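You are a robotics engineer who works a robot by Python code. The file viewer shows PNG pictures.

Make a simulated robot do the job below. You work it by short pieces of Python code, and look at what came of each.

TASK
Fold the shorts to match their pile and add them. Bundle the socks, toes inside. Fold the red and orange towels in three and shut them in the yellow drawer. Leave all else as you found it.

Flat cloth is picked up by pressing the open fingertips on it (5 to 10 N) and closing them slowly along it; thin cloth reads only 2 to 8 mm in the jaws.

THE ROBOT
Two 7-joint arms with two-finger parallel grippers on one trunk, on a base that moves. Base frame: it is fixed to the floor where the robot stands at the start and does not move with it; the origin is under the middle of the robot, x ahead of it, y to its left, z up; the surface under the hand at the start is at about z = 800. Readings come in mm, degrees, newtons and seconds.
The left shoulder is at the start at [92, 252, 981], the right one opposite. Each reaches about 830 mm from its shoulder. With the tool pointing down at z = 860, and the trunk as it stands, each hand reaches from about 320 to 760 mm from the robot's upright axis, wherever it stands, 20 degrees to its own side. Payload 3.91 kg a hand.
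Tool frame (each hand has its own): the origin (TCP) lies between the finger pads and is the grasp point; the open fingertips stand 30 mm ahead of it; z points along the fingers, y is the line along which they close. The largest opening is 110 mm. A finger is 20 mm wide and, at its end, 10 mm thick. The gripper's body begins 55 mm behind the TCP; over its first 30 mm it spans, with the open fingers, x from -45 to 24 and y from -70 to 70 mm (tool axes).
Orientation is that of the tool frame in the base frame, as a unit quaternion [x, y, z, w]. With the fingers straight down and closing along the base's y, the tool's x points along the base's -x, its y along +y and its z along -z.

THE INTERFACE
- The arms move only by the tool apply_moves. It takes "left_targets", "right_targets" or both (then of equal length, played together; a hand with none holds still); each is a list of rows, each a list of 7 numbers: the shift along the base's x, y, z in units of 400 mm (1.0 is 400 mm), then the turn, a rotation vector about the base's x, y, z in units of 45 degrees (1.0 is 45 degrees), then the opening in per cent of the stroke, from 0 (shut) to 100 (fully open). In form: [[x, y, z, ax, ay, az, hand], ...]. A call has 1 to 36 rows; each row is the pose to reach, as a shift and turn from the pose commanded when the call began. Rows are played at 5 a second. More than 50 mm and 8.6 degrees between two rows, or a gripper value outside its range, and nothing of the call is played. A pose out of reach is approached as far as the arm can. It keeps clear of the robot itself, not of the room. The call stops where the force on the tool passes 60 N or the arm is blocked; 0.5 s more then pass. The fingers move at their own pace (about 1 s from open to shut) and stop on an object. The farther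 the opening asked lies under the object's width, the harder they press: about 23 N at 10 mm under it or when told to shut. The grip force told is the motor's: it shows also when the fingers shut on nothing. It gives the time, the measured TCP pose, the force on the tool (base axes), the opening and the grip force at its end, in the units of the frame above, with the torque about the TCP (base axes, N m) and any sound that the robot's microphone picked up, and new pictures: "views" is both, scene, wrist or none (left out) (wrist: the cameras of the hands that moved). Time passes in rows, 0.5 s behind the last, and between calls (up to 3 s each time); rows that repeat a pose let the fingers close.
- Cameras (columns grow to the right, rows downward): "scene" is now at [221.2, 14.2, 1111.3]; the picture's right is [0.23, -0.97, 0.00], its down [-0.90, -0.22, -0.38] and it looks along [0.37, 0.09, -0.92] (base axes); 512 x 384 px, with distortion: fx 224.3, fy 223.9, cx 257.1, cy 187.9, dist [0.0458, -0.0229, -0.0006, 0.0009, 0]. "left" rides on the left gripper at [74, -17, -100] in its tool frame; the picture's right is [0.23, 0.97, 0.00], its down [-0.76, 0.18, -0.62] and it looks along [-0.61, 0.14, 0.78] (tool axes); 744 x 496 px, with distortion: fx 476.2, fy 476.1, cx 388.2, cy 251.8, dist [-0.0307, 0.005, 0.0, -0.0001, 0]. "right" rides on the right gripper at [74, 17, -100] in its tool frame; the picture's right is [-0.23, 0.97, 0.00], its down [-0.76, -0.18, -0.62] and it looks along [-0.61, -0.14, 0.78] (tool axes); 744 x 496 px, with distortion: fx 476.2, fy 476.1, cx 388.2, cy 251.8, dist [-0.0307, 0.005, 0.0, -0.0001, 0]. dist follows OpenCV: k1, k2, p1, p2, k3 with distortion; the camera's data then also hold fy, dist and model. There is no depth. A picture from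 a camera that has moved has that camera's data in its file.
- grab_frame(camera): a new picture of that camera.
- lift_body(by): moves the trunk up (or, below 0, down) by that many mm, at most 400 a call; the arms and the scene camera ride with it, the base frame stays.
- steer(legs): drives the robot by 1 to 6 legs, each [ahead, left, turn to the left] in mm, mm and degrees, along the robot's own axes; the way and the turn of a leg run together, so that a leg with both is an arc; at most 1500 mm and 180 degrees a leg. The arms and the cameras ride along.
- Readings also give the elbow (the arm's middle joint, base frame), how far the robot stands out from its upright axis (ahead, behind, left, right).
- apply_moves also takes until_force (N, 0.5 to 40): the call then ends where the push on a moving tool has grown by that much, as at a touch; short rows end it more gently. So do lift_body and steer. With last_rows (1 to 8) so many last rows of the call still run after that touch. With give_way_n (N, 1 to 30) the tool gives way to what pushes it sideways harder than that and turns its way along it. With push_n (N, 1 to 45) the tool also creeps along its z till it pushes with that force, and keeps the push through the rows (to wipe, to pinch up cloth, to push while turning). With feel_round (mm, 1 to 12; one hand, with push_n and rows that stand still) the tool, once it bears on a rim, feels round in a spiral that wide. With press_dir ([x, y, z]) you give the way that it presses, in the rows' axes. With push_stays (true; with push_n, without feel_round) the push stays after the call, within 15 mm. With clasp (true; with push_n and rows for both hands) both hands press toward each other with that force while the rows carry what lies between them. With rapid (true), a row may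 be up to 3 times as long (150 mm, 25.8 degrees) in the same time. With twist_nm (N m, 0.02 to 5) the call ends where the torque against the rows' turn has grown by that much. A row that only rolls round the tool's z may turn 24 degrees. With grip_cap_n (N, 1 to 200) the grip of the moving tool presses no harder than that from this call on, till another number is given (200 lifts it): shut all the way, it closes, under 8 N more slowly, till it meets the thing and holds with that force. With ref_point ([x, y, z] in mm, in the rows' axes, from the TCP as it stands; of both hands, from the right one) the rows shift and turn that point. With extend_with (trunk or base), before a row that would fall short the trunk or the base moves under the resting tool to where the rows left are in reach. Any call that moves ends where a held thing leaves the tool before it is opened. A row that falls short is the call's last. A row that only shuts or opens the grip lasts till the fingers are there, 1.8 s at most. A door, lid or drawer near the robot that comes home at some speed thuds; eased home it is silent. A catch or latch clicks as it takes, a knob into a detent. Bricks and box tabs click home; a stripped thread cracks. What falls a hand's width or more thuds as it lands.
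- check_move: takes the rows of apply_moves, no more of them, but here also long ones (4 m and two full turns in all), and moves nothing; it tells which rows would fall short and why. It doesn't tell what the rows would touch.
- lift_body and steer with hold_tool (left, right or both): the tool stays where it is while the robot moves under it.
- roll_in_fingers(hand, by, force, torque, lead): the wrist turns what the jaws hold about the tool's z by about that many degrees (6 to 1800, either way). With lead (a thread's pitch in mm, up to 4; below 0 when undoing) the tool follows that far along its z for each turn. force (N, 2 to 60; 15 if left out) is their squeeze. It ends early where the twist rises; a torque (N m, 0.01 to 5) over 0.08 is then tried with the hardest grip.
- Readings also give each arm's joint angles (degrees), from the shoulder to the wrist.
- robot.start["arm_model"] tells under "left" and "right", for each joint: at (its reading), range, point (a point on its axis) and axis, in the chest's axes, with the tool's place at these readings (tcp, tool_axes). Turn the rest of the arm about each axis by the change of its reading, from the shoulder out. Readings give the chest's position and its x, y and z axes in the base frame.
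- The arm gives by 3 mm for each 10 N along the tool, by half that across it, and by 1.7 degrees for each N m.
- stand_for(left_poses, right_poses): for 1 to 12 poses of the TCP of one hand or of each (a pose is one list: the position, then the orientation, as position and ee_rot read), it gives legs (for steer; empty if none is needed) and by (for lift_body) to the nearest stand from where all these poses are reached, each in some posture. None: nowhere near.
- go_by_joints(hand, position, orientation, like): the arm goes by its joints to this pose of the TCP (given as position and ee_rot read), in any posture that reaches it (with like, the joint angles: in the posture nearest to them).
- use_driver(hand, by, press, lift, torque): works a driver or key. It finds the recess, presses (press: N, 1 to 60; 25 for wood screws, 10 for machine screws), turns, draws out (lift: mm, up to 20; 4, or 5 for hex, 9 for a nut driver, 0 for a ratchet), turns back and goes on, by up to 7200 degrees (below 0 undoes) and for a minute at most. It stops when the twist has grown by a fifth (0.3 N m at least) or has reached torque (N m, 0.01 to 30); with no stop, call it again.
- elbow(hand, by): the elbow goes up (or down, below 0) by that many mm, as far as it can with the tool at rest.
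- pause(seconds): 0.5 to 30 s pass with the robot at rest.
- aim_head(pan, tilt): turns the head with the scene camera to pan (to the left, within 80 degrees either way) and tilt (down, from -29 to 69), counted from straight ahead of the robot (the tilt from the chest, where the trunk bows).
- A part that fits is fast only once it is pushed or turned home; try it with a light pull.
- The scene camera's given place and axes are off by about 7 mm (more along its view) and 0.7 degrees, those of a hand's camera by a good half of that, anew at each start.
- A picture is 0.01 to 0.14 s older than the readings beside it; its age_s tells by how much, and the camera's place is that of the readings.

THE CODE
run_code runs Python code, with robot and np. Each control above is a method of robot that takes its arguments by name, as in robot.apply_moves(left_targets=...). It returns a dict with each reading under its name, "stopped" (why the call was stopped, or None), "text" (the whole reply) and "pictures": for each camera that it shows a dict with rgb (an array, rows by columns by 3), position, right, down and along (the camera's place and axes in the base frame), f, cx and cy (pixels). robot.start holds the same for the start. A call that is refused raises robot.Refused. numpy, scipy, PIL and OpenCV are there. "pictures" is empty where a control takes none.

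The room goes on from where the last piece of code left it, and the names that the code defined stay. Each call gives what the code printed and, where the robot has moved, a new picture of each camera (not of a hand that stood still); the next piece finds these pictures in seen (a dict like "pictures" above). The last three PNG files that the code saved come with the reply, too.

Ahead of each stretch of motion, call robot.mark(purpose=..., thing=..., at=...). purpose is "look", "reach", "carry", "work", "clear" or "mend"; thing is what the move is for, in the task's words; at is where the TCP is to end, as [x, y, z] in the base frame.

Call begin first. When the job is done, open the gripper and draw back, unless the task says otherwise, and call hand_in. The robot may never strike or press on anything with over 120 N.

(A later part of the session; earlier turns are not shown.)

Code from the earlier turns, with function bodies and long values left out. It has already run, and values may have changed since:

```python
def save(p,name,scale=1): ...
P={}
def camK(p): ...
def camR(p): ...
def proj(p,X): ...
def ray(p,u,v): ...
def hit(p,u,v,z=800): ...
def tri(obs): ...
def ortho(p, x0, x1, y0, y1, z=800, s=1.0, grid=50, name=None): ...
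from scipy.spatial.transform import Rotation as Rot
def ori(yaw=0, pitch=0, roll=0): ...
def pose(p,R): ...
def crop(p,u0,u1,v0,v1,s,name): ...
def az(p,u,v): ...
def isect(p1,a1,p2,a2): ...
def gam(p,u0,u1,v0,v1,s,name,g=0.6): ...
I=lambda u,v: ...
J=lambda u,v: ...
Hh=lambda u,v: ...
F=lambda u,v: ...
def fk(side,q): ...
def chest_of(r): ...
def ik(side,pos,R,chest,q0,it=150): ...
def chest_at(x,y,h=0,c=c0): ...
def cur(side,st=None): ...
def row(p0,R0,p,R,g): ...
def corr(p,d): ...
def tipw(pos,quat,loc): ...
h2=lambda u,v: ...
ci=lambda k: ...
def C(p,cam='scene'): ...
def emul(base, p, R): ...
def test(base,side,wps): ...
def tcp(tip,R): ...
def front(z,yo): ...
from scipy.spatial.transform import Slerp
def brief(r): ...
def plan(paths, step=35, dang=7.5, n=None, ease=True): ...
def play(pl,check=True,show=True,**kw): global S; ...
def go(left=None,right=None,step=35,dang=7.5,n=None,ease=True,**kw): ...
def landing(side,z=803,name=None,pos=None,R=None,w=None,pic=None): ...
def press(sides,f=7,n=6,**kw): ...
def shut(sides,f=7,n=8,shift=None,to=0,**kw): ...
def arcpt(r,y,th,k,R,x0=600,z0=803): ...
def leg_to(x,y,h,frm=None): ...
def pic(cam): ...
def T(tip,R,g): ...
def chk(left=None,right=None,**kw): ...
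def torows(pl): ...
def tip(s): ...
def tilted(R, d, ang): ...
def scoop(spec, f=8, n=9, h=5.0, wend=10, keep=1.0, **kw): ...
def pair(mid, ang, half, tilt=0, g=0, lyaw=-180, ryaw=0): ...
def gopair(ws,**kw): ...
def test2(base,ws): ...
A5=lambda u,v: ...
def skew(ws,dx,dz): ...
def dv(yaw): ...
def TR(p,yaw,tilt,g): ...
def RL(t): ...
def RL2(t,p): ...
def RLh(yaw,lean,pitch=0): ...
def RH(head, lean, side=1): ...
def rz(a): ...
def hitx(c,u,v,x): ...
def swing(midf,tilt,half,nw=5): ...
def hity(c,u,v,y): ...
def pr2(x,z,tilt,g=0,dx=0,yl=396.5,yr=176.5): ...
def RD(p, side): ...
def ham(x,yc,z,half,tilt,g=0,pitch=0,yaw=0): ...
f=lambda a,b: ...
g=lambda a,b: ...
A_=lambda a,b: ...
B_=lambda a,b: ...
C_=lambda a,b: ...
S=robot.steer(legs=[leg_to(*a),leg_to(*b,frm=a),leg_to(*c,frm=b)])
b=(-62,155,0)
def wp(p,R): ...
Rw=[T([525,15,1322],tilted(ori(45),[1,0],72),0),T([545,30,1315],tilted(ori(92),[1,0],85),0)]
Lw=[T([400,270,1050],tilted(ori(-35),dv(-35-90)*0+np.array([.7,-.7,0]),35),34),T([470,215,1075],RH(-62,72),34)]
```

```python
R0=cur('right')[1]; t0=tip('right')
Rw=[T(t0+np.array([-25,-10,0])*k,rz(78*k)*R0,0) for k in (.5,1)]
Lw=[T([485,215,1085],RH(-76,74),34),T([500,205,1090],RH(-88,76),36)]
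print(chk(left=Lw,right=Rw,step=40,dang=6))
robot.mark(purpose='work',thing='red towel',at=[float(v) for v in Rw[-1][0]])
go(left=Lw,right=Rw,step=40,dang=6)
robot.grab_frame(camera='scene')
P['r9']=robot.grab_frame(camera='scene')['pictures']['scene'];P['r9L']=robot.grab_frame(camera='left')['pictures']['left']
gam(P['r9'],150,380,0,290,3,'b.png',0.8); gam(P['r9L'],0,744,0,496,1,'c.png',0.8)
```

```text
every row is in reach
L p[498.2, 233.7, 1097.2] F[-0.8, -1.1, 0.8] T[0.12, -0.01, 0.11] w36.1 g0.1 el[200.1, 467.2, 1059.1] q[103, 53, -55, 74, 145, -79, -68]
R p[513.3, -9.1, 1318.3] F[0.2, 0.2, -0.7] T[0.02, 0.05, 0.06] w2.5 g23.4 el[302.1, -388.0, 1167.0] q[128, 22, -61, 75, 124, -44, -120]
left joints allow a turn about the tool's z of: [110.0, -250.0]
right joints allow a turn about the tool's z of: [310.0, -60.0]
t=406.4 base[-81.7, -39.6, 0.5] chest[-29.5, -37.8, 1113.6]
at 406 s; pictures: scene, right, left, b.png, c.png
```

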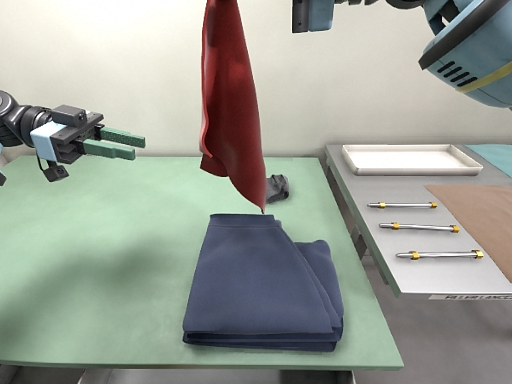

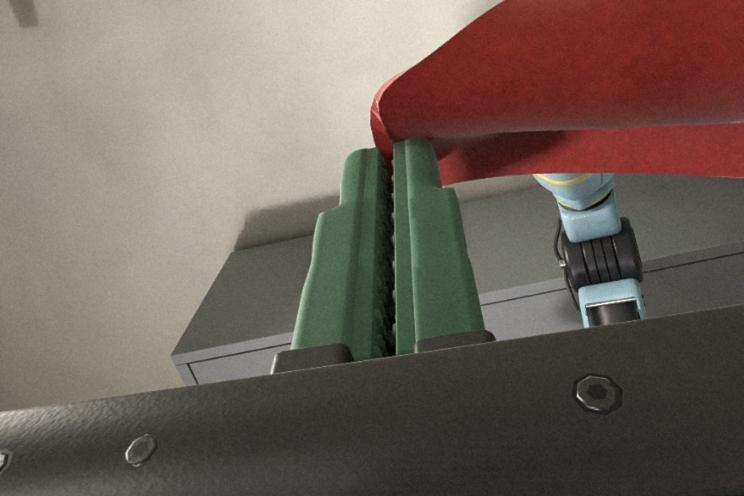

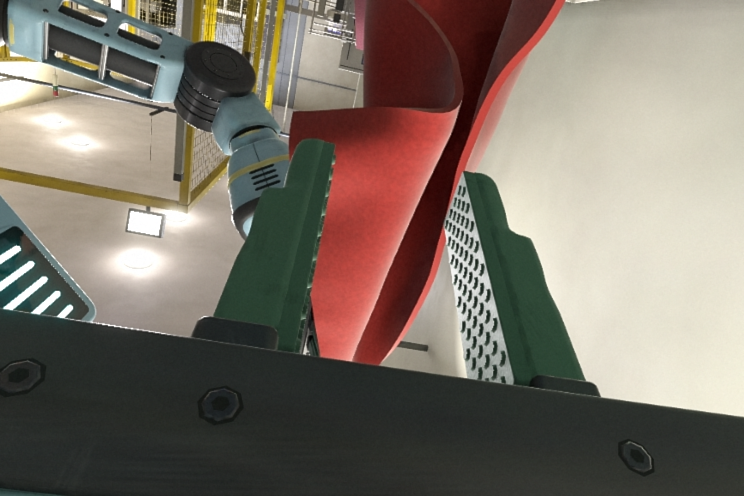

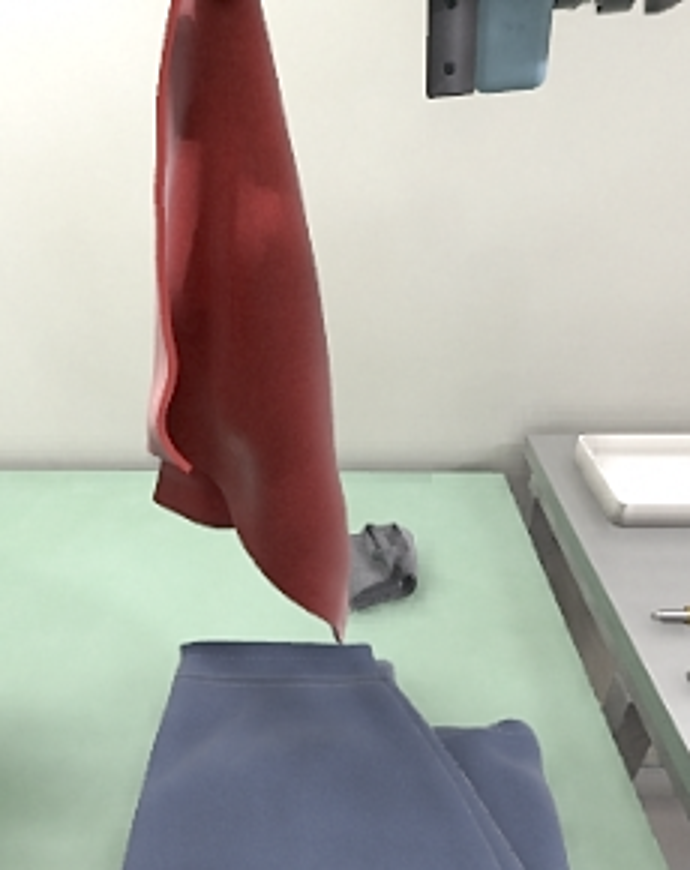

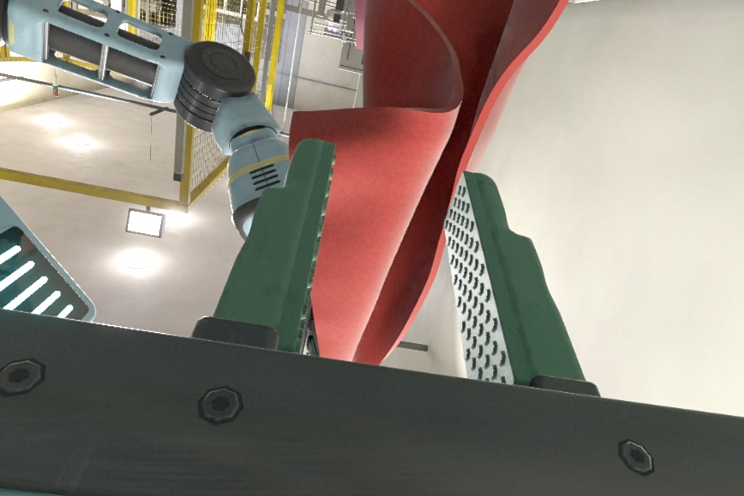

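```python
cl=C(P['r9L'],'left'); sc=C(P['r9'])
K1,res=tri([(cl,293,112),(sc,150+190/3,470/3)]); print(K1,res,tip('right'),np.linalg.norm(K1-tip('right')))
print('mid',tri([(cl,400,109),(sc,150+158/3,455/3)]))
print('fold',tri([(cl,455,108),(sc,150+150/3,450/3)]))
for a in (-70,-80,-90): print(a,(tip('right')+rz(a).apply(K1-tip('right'))).round())
```

```text
[ 454.4   56.2 1100.6] [[1.1, 3.0], [0.1, 1.1]] [ 519.4   20.1 1315.7] 227.5972234778264
mid (array([ 510.2,   88.6, 1080.9]), [[-0.0, -0.1], [-0.0, -0.0]])
fold (array([ 535.1,  100.8, 1072.2]), [[-0.5, -2.6], [-0.2, -0.6]])
-70 [ 531.   94. 1101.]
-80 [ 544.   90. 1101.]
-90 [ 555.   85. 1101.]
at 406 s; pictures: none, as the robot has not moved
```

```python
R0=cur('right')[1]; t0=tip('right')
Rw=[T(t0+np.array([12,-5,0])*k,rz(-90*k)*R0,0) for k in (.5,1)]
Lw=[T([503,195,1100],RH(-76,78),40),T([510,180,1108],RH(-64,80),44)]
print(chk(left=Lw,right=Rw,step=40,dang=6))
robot.mark(purpose='work',thing='red towel',at=[float(v) for v in Rw[-1][0]])
go(left=Lw,right=Rw,step=40,dang=6)
robot.grab_frame(camera='scene')
P['r10']=robot.grab_frame(camera='scene')['pictures']['scene'];P['r10L']=robot.grab_frame(camera='left')['pictures']['left']
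gam(P['r10'],150,380,0,290,3,'b.png',0.8); gam(P['r10L'],0,744,0,496,1,'c.png',0.8)
```

```text
every row is in reach
L p[497.0, 205.5, 1112.7] F[-1.5, -1.2, 1.1] T[0.14, 0.04, 0.25] w42.2 g0.0 el[146.9, 505.0, 1065.1] q[100, 65, -58, 100, 138, -41, -52]
R p[502.3, 20.4, 1317.7] F[-0.2, 0.0, -1.3] T[-0.02, -0.12, 0.03] w2.5 g22.9 el[258.1, -240.9, 1297.2] q[155, -3, -91, 79, 40, -96, -5]
left joints allow a turn about the tool's z of: [130.0, -240.0]
right joints allow a turn about the tool's z of: [190.0, -80.0]
t=413.6 base[-81.7, -39.6, 0.5] chest[-29.3, -38.1, 1113.4]
at 414 s; pictures: scene, right, left, b.png, c.png
```

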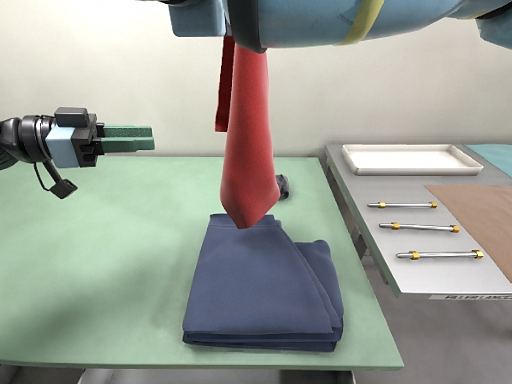

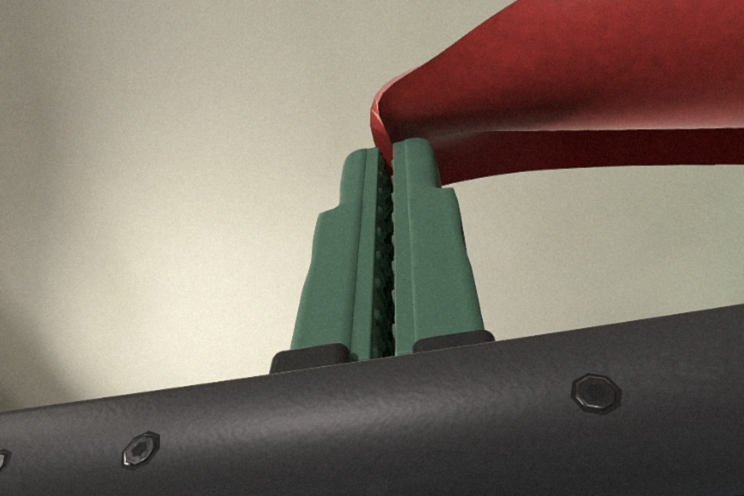

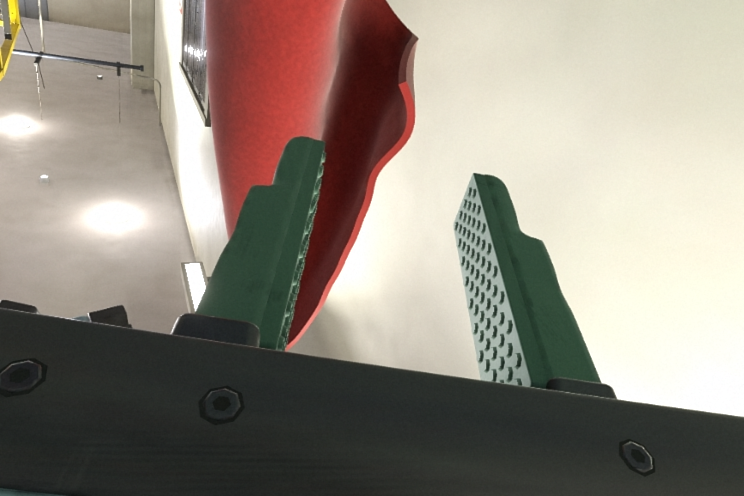

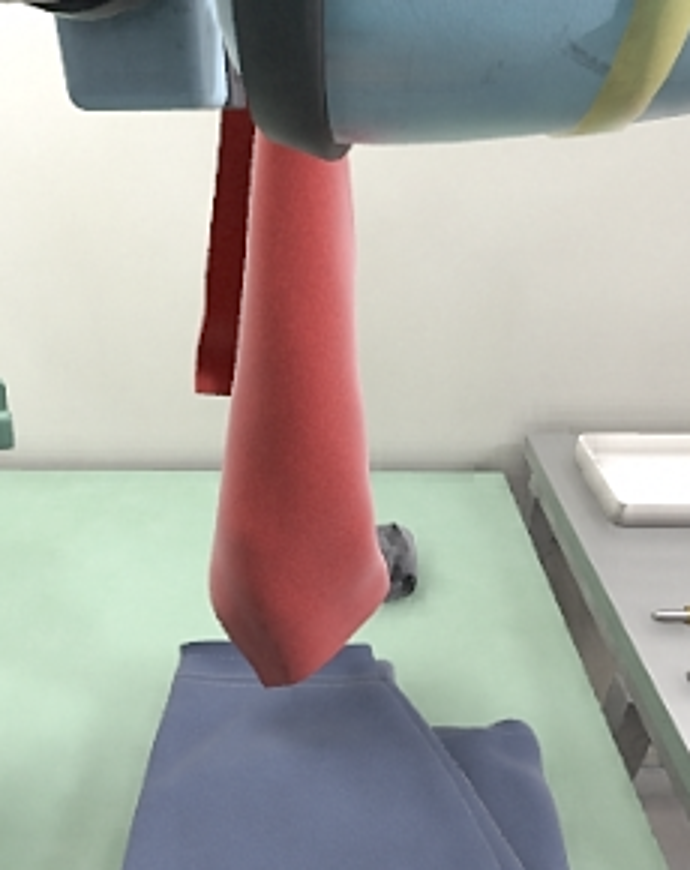

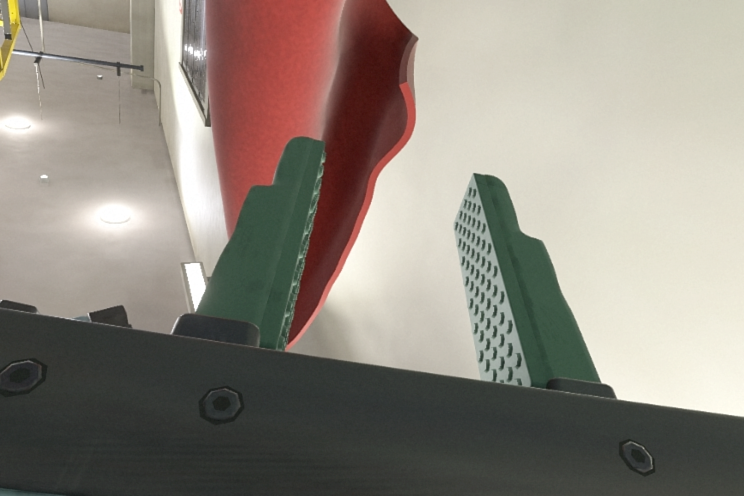

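```python
cl=C(P['r10L'],'left'); sc=C(P['r10'])
K1,res=tri([(cl,403,84),(sc,150+196/3,393/3)]); print(K1,res,np.linalg.norm(K1-tip('right')))
up,res=tri([(cl,411,118),(sc,150+197/3,355/3)]); print(up,res)
w=ray(cl,403,84); hd=np.degrees(np.arctan2(w[1],w[0])); print('heading',hd)
hd=-57; dirh=np.array([np.cos(np.radians(hd)),np.sin(np.radians(hd)),0]); RKl=RH(hd,84)
tK=K1+np.array([0,0,13])+dirh*18+np.array([-dirh[1],dirh[0],0])*2
Lw=[T(tK-dirh*50+[0,0,3],RKl,36),T(tK,RKl,32)]
print(tK,chk(left=Lw,step=28))
robot.mark(purpose='reach',thing='red towel',at=[float(v) for v in Lw[-1][0]])
go(left=Lw,step=28)
gam(robot.grab_frame(camera='scene')['pictures']['scene'],150,280,70,180,7,'b.png',0.7)
```

```text
[ 569.    72.1 1096.9] [[-0.1, -0.6], [-0.1, -0.1]] 229.03341713893207
[ 581.3   70.2 1116.7] [[0.7, 3.4], [0.4, 0.9]]
heading -58.8145113497193
[ 580.5   58.1 1109.9] every row is in reach
L p[564.7, 83.3, 1113.4] F[-1.7, -1.4, 1.3] T[0.16, 0.07, 0.28] w32.1 g0.1 el[232.2, 439.1, 1077.1] q[111, 47, -73, 95, 118, -20, -32]
R p[502.2, 20.9, 1317.6] F[0.0, 0.2, -1.2] T[-0.01, -0.12, 0.01] w2.5 g23.0 el[258.1, -240.9, 1297.2] q[155, -3, -91, 79, 40, -96, -5]
left joints allow a turn about the tool's z of: [150.0, -240.0]
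t=417.4 base[-81.7, -39.6, 0.5] chest[-29.3, -37.9, 1113.4]
at 417 s; pictures: scene, left, b.png
```

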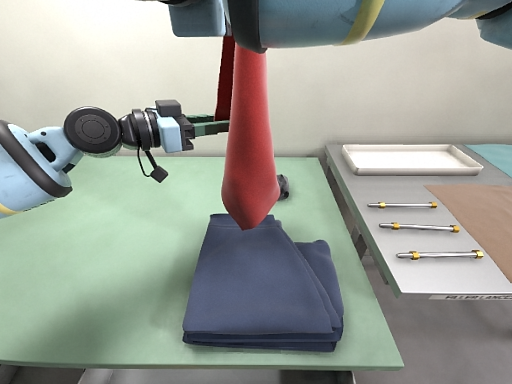

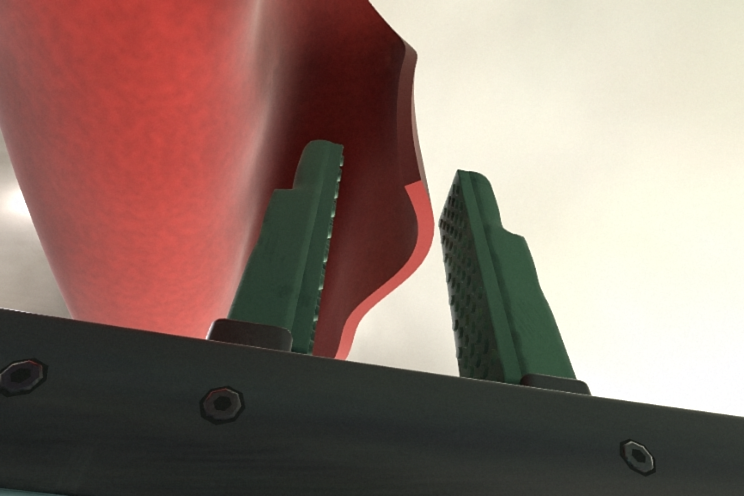

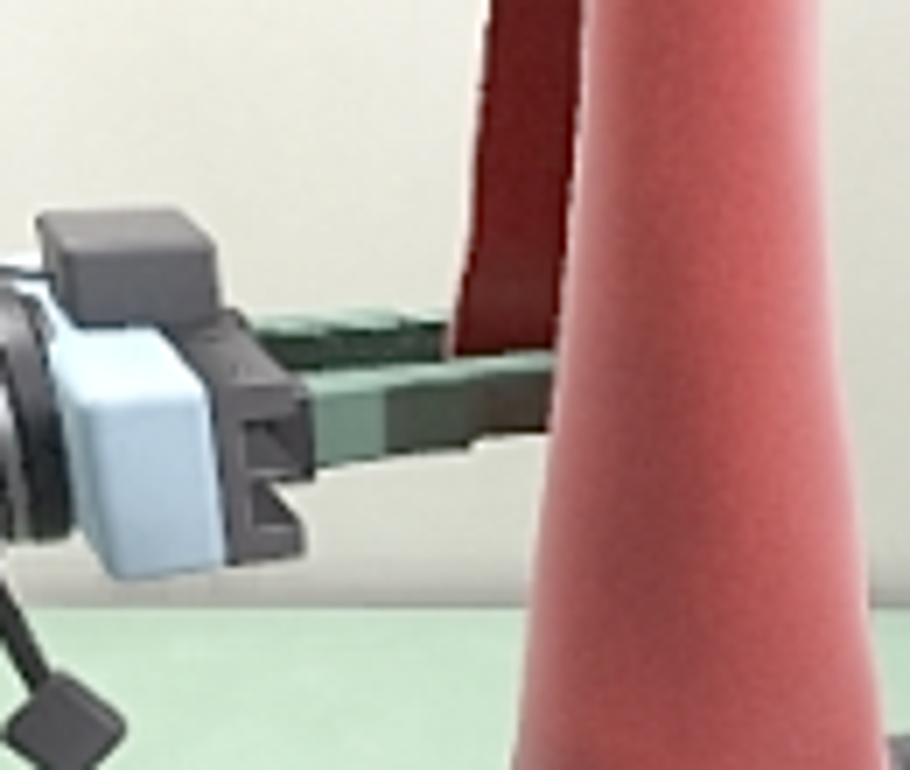

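```python
c2=C(seen['left'],'left'); p,R=cur('left')
X,res=tri([(cl,403,84),(c2,414,183),(sc,150+196/3,393/3)]); print(X,res,R.inv().apply(X-p).round(1))
w=R.inv().apply(ray(c2,414,183)); o=R.inv().apply(np.array(c2['position'])-p)
for z in (0,5,10,15,20): print((o+w*(z-o[2])/w[2]).round(1))
s2=C(seen['scene']); w=R.inv().apply(ray(s2,150+455/7,70+340/7)); o=R.inv().apply(np.array(s2['position'])-p); print('edge',(o+w*(3-o[1])/w[1]).round(1))
```

```text
[ 569.9   74.  1097.8] [[2.7, 2.3], [-8.9, -12.6], [-0.9, -0.8]] [14.4 -0.7 12.2]
[18.1  0.3  0. ]
[15.3  1.2  5. ]
[12.5  2.1 10. ]
[ 9.8  3.  15. ]
[ 7.   3.8 20. ]
edge [-8.3  3.  15.3]
at 417 s; pictures: none, as the robot has not moved
```

```python
p,R=cur('left')
play({'left':[(p,R,16),(p,R,0),(p,R,0)]},check=False)
tl,tr=tip('left'),tip('right'); Rl0,Rr0=cur('left')[1],cur('right')[1]; D0=np.linalg.norm(tl-tr); print(D0)
midf=np.array([560,67,1225.]); half=108
Rl1=tilted(ori(-90),[1,0],38); Rr1=tilted(ori(50),[1,.25],42)
m0=(tl+tr)/2; u0=(tl-tr)/D0; u1=np.array([0,1.,0]); ax=np.cross(u0,u1); th=np.arccos(u0@u1); ax/=np.linalg.norm(ax)
sl=Slerp([0,1],Rot.concatenate([Rl0,Rl1])); sr=Slerp([0,1],Rot.concatenate([Rr0,Rr1])); L=[];Rw=[]
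for k in np.linspace(0,1,6)[1:]:
    m=m0+(midf-m0)*k+np.array([0,0,28*np.sin(np.pi*k)]); u=Rot.from_rotvec(ax*th*k).apply(u0); h=D0/2+(half-D0/2)*k-5*np.sin(np.pi*k)
    L.append(T(m+u*h,sl(k),0)); Rw.append(T(m-u*h,sr(k),0)); print((m+u*h).round(),(m-u*h).round())
print(chk(left=L,right=Rw,step=28,dang=7))
if S['left_grip_width']>2.2:
    robot.mark(purpose='work',thing='red towel',at=[float(v) for v in L[-1][0]])
    go(left=L,right=Rw,step=28,dang=7)
    P['r11']=robot.grab_frame(camera='scene')['pictures']['scene']; gam(P['r11'],110,340,0,260,4,'b.png',0.7)
```

```text
L p[564.7, 83.9, 1113.5] F[-1.8, -1.3, 1.2] T[0.14, 0.06, 0.29] w3.1 g22.9 el[232.0, 439.9, 1077.0] q[111, 47, -73, 95, 118, -20, -32]
R p[502.3, 20.8, 1317.6] F[-0.1, 0.3, -1.1] T[-0.01, -0.1, 0.0] w2.5 g23.0 el[258.0, -241.0, 1296.1] q[155, -3, -91, 79, 40, -96, -5]
left joints allow a turn about the tool's z of: [150.0, -240.0]
t=419.1 base[-81.7, -39.6, 0.5] chest[-29.4, -37.9, 1113.4]
215.30610665384611
[ 579.   91. 1141.] [ 535.   -5. 1322.]
[ 575.  119. 1171.] [ 540.  -22. 1317.]
[ 571.  143. 1195.] [ 546.  -33. 1299.]
[ 566.  162. 1211.] [ 553.  -40. 1267.]
[ 560.  175. 1225.] [ 560.  -41. 1225.]
every row is in reach
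L p[540.8, 174.7, 1248.8] F[-1.1, -0.8, -0.3] T[0.03, -0.08, 0.08] w2.9 g22.6 el[226.1, 376.0, 1272.0] q[154, 34, -92, 80, 88, -86, -44]
R p[540.2, -45.7, 1247.3] F[0.0, 0.0, -0.6] T[0.01, -0.07, 0.04] w2.5 g23.2 el[300.9, -308.9, 1224.0] q[138, 8, -65, 70, 67, -94, 9]
left joints allow a turn about the tool's z of: [120.0, -210.0]
right joints allow a turn about the tool's z of: [180.0, -180.0]
t=422.7 base[-81.7, -39.6, 0.5] chest[-30.0, -38.0, 1114.6]
at 423 s; pictures: scene, right, left, b.png
```

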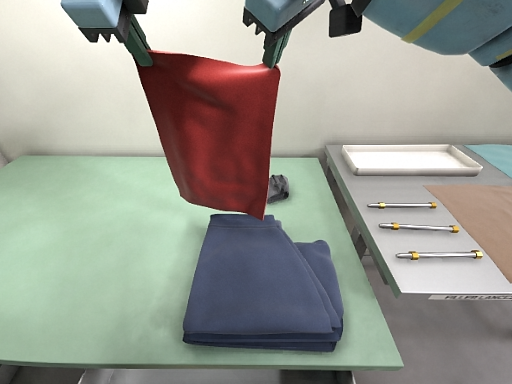

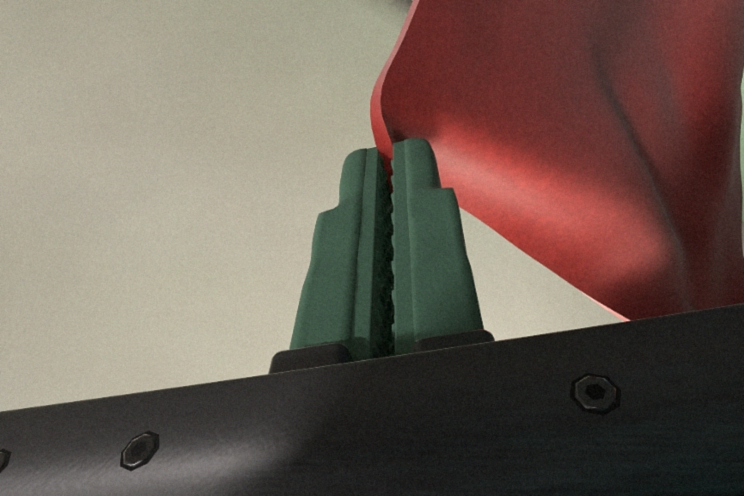

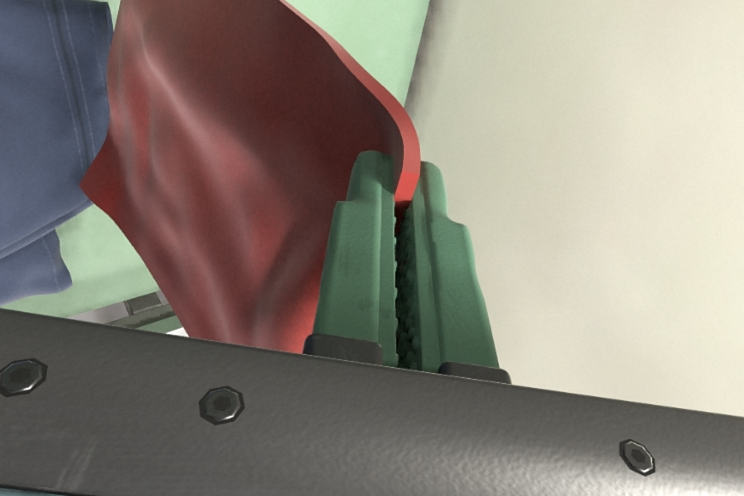

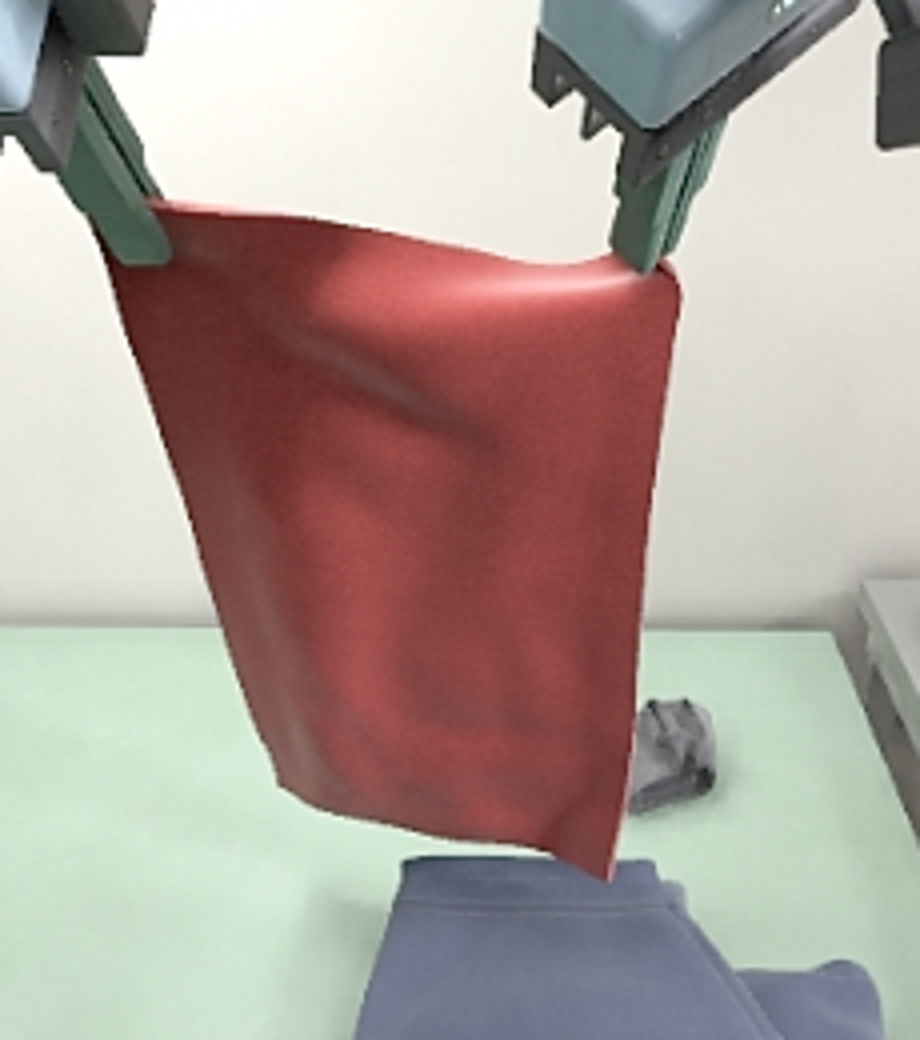

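```python
sc=C(P['r11']); cl=C(robot.grab_frame(camera='left')['pictures']['left'],'left')
print(tri([(sc,110+610/4,882/4),(cl,80,183)]),hitx(sc,110+278/4,786/4,575).round(),hitx(sc,110+278/4,786/4,595).round())
print('top R edge',hitx(sc,110+682/4,295/4,570).round(),'top L',hitx(sc,110+105/4,250/4,562).round())
def prr(x,z,tilt,g=0,yl=376,yr=147,dxr=0,dzr=0,ryaw=50):
    return (T([x,yl,z],tilted(ori(-90),[-1,0],tilt),g),T([x+dxr,yr,z+dzr],tilted(tilted(ori(ryaw),[0,1],8),[-1,0],tilt),g))
for b in [(-62,155,0),(-70,150,0),(-58,165,0)]:
    print(b,test2(b,[prr(575,1160,-32),prr(500,1075,-22),prr(420,1000,-11),prr(360,942,-1),prr(340,922,5),prr(400,885,26),prr(420,823,40)]))
    print(b,test2(b,[pr2(570,850,3,yl=372,yr=152),pr2(570,803,3,yl=372,yr=152),pr2(470,895,-3,yl=372,yr=152),pr2(385,830,-35,yl=372,yr=152),pr2(340,834,-13,yl=372,yr=152)]))
```

```text
(array([518.9, -26.9, 883.4]), [[-0.9, 0.9], [2.8, 2.6]]) [575. 187. 913.] [595. 197. 896.]
top R edge [ 570.  -55. 1205.] top L [ 562.  191. 1221.]
(-62, 155, 0) every row is in reach
(-62, 155, 0) every row is in reach
(-70, 150, 0) every row is in reach
(-70, 150, 0) every row is in reach
(-58, 165, 0) every row is in reach
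(-58, 165, 0) every row is in reach
at 425 s; pictures: scene
```

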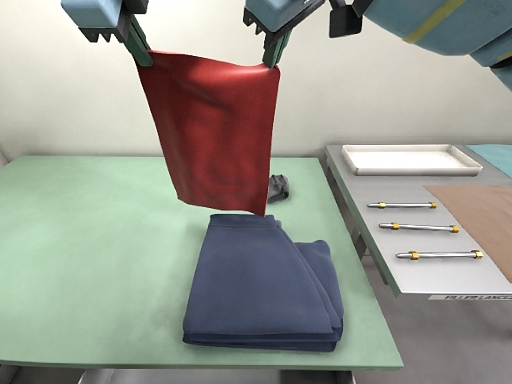

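```python
robot.mark(purpose='carry',thing='red towel',at=[580,385,1250])
S=robot.steer(legs=[leg_to(-64,172,0)]); brief(S)
def prr(x,z,tilt,g=0,yl=381,yr=151,dxr=0,dzr=14,ryaw=50,sk=0):
    return (T([x,yl,z],tilted(tilted(ori(-90),[0,1],sk),[-1,0],tilt),g),T([x+dxr,yr,z+dzr],tilted(tilted(ori(ryaw),[0,1],8+sk*.5),[-1,0],tilt),g))
ws=[prr(630,1185,-36),prr(632,1148,-34),prr(600,1120,-30),prr(535,1068,-22,sk=4),prr(455,1002,-11,sk=8),prr(385,942,-1,sk=12),prr(350,920,5,sk=12)]
print(chk(left=[w[0] for w in ws],right=[w[1] for w in ws],step=26,dang=6))
```

```text
L p[562.3, 378.6, 1248.5] F[-1.0, -0.5, -0.2] T[0.0, -0.07, 0.05] w2.9 g23.5 el[249.0, 582.1, 1271.9] q[154, 34, -92, 80, 88, -86, -44]
R p[559.8, 157.5, 1247.6] F[0.4, 0.2, -0.5] T[-0.03, -0.01, 0.04] w2.5 g22.9 el[317.0, -103.9, 1224.1] q[138, 8, -65, 71, 67, -94, 9]
t=428.1 base[-65.0, 171.0, -0.2] chest[-10.9, 171.4, 1114.8]
every row is in reach
at 428 s; pictures: scene, right, left
```

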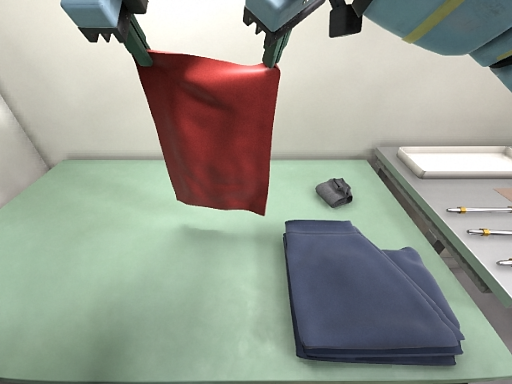

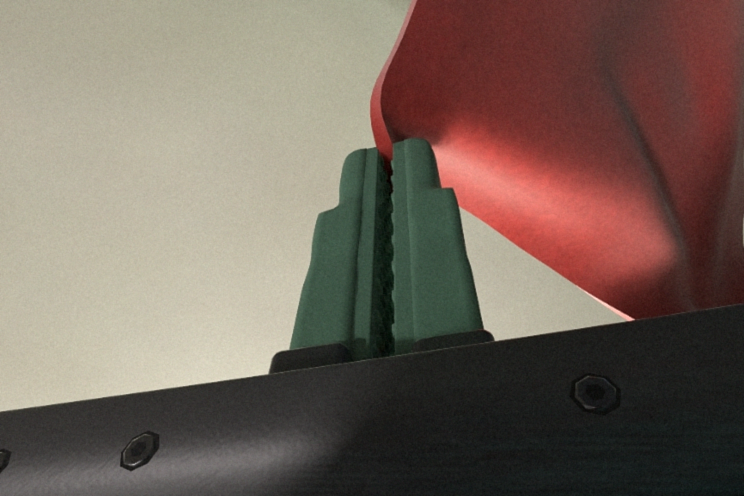

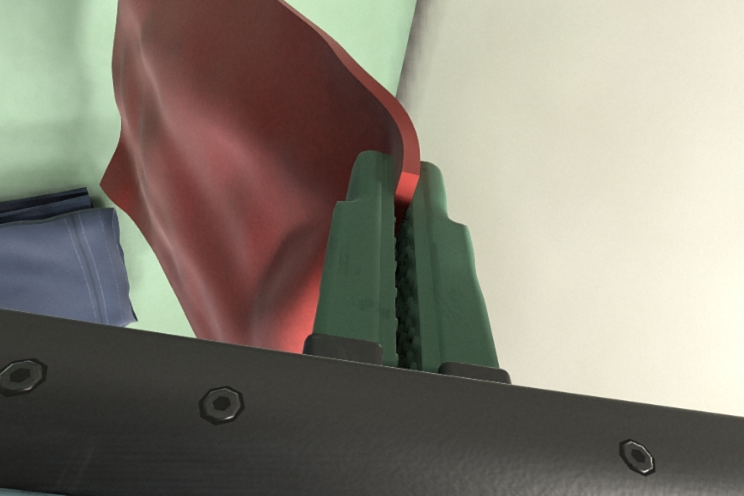

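```python
robot.mark(purpose='work',thing='red towel',at=[float(v) for v in ws[-1][0][0]])
gopair(ws,step=26,dang=6)
P['r12']=robot.grab_frame(camera='scene')['pictures']['scene']
ortho(C(P['r12']),280,680,80,460,z=804,s=2,name='b.png');
```

```text
L p[353.0, 373.3, 949.6] F[-0.1, -4.5, -0.2] T[-0.17, -0.01, 0.01] w2.9 g22.5 el[265.1, 623.9, 1177.2] q[136, 42, -104, 120, 101, -94, -15]
R p[352.8, 145.0, 962.9] F[0.5, 5.0, -0.8] T[0.1, -0.01, -0.04] w2.5 g22.9 el[314.0, -185.0, 1032.9] q[104, 22, -65, 112, 89, -98, 37]
left joints allow a turn about the tool's z of: [160.0, -190.0]
right joints allow a turn about the tool's z of: [130.0, -210.0]
t=432.7 base[-65.0, 171.2, -0.2] chest[-11.0, 171.2, 1115.2]
at 433 s; pictures: scene, right, left, b.png
```

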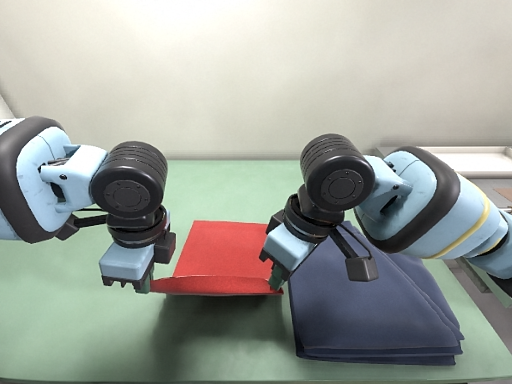

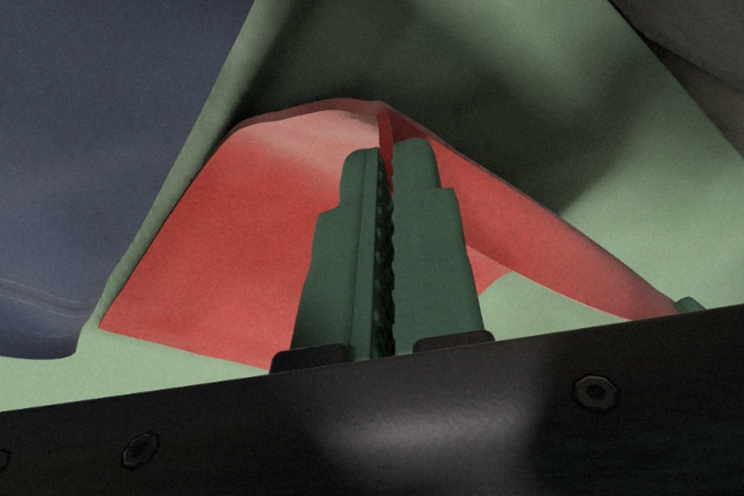

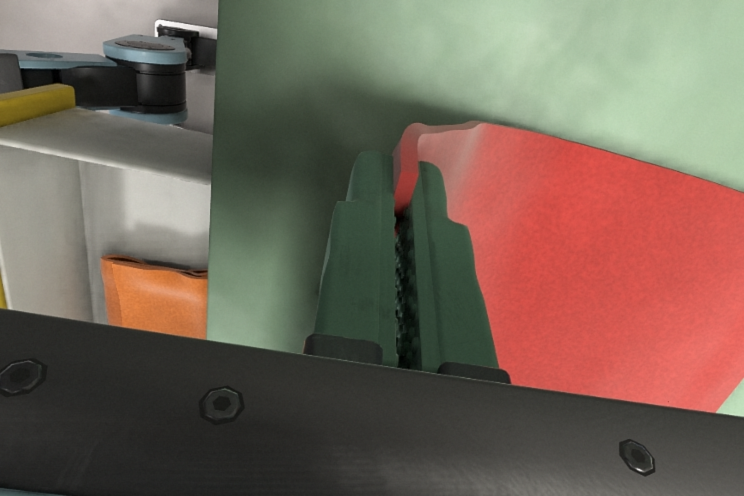

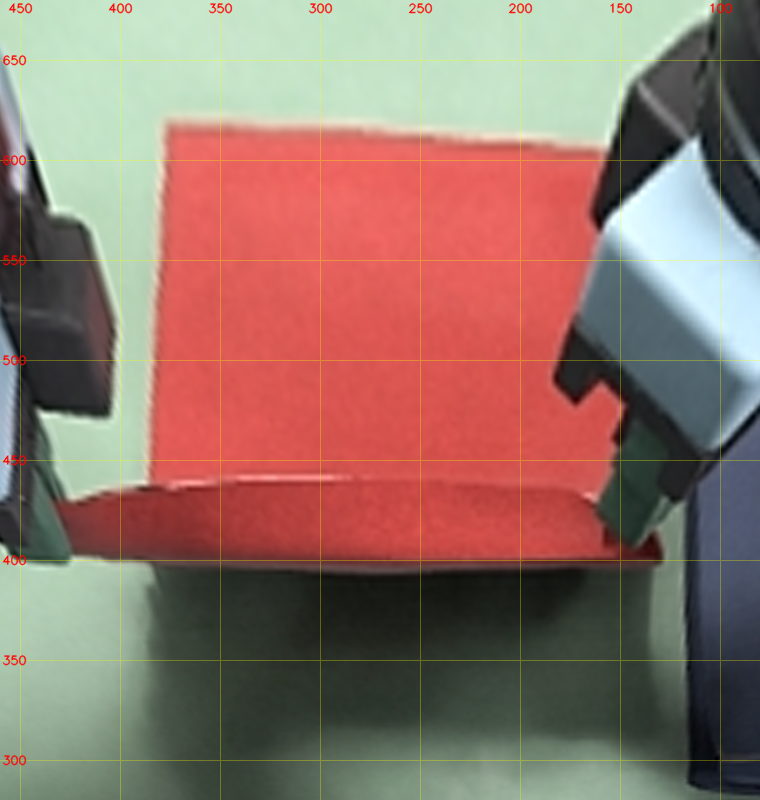

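```python
cr=C(seen['right'],'right'); print('far right',hit(cr,98,327,804).round(1),hit(cr,225,140,804).round(1))
def prq(xl,yl,zl,tl_,xr,yr,zr,tr_,sk=0,g=0):
    return (T([xl,yl,zl],tilted(tilted(ori(-93),[0,1],sk),[-1,.05],tl_),g),T([xr,yr,zr],tilted(tilted(ori(50),[0,1],8+sk*.5),[-1,0],tr_),g))
ws=[prq(372,379,918,11,368,153,928,9,10),prq(405,377,908,20,402,151,915,14,7),prq(435,375,882,28,434,149,886,19,3),prq(453,374,848,35,454,148,849,23),prq(459,374,823,40,460,148,822,25)]
print(chk(left=[w[0] for w in ws],right=[w[1] for w in ws],step=22,dang=6))
robot.mark(purpose='work',thing='red towel',at=[float(v) for v in ws[-1][0][0]])
gopair(ws,step=22,dang=6)
P['r13']=robot.grab_frame(camera='scene')['pictures']['scene']
ortho(C(P['r13']),280,680,80,460,z=808,s=2,name='b.png');
```

```text
far right [598.8 125.1 804. ] [428.6 138.7 804. ]
every row is in reach
L p[478.3, 373.9, 845.8] F[0.4, -2.6, 0.3] T[-0.02, -0.03, 0.0] w2.9 g23.1 el[332.1, 494.9, 1071.8] q[115, 18, -106, 50, 117, -110, -61]
R p[471.6, 142.8, 849.1] F[0.0, 2.5, 0.2] T[-0.01, -0.06, 0.0] w2.5 g23.3 el[327.9, -95.2, 1020.0] q[103, 7, -76, 58, 95, -102, 3]
left joints allow a turn about the tool's z of: [110.0, -240.0]
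right joints allow a turn about the tool's z of: [170.0, -170.0]
t=435.7 base[-65.0, 171.2, -0.2] chest[-11.2, 171.4, 1115.2]
at 436 s; pictures: scene, right, left, b.png
```

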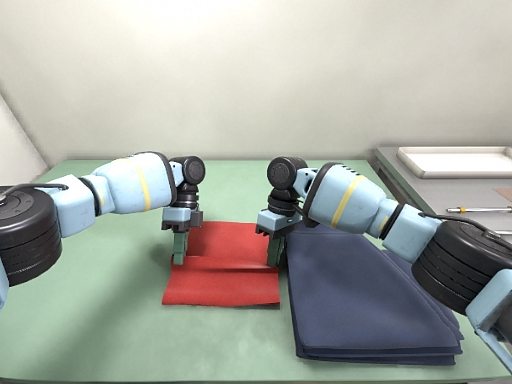

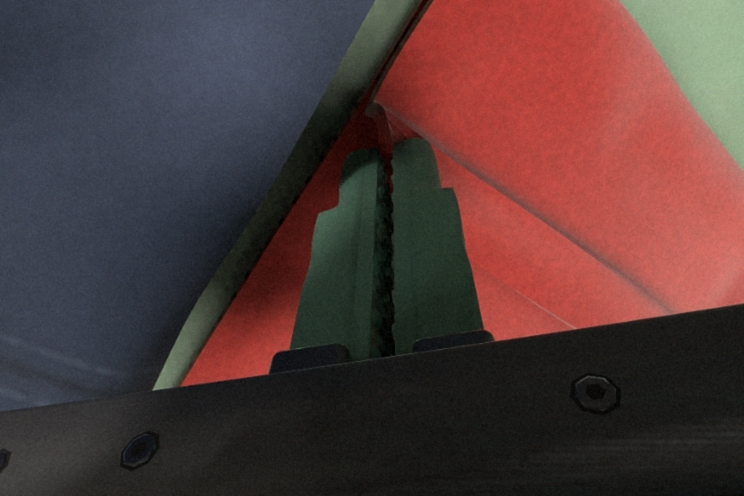

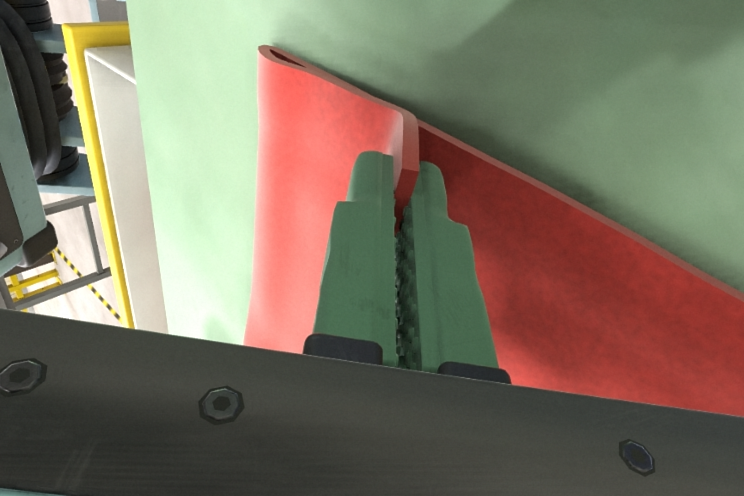

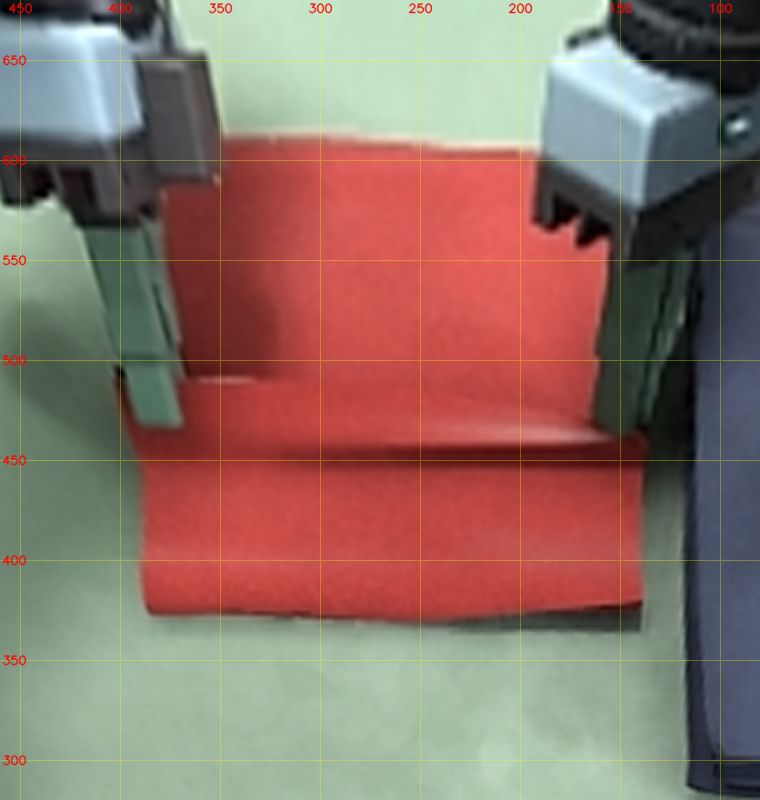

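```python
RLf=tilted(ori(-93),[-1,.05],3); 
for sk in (0,4,8):
    RRf=tilted(tilted(ori(87),[0,1],sk),[-1,.05],3)
    ws=[prq(462,374,824,40,462,148,823,25,g=16),prq(482,373,824,33,480,145,822,20,g=18),prq(504,372,829,25,500,144,828,15,g=20),
        (T([558,367,850],tilted(ori(-93),[-1,0],12),32),T([548,143,852],tilted(tilted(ori(72),[0,1],6),[-1,0],6),32)),(T([607,363,835],RLf,36),T([590,141,835],RRf,36))]
    print(sk,chk(left=[w[0] for w in ws]+[T([607,363,802],RLf,36)],right=[w[1] for w in ws]+[T([590,141,802],RRf,36)],step=28,dang=7))
```

```text
0 every row is in reach
4 every row is in reach
8 every row is in reach
at 436 s; pictures: scene
```

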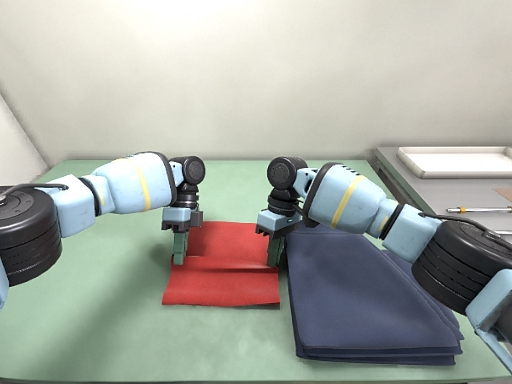

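```python
RRf=tilted(tilted(ori(87),[0,1],2),[-1,.05],3)
ws[-1]=(T([607,363,835],RLf,36),T([590,141,835],RRf,36))
robot.mark(purpose='clear',thing='red towel',at=[608,363,865])
gopair(ws,step=28,dang=7,grip_cap_n=200)
P['r14']=robot.grab_frame(camera='scene')['pictures']['scene']
ortho(C(P['r14']),280,680,80,460,z=808,s=2,name='c.png');
for s,t,nm in (('left',[607,363,803],'a.png'),('right',[590,141,803],'b.png')):
    R=cur(s)[1]; landing(s,804,nm,pos=tcp(t,R),R=R,w=36,pic=robot.grab_frame(camera=s)['pictures'][s])
```

```text
L p[608.0, 363.1, 865.0] F[-0.1, 0.3, 0.3] T[-0.04, 0.0, -0.01] w37.0 g0.0 el[337.1, 479.0, 1098.0] q[120, 15, -104, 44, 102, -84, -65]
R p[592.2, 139.0, 864.8] F[-0.1, -0.2, -0.1] T[0.03, -0.01, 0.02] w35.5 g0.2 el[330.9, -15.0, 1067.0] q[112, -6, -79, 28, 80, -90, -53]
left joints allow a turn about the tool's z of: [100.0, -240.0]
right joints allow a turn about the tool's z of: [220.0, -120.0]
t=438.4 base[-65.0, 171.2, -0.2] chest[-10.8, 171.3, 1114.5]
at 438 s; pictures: scene, right, left, c.png, a.png, b.png
```

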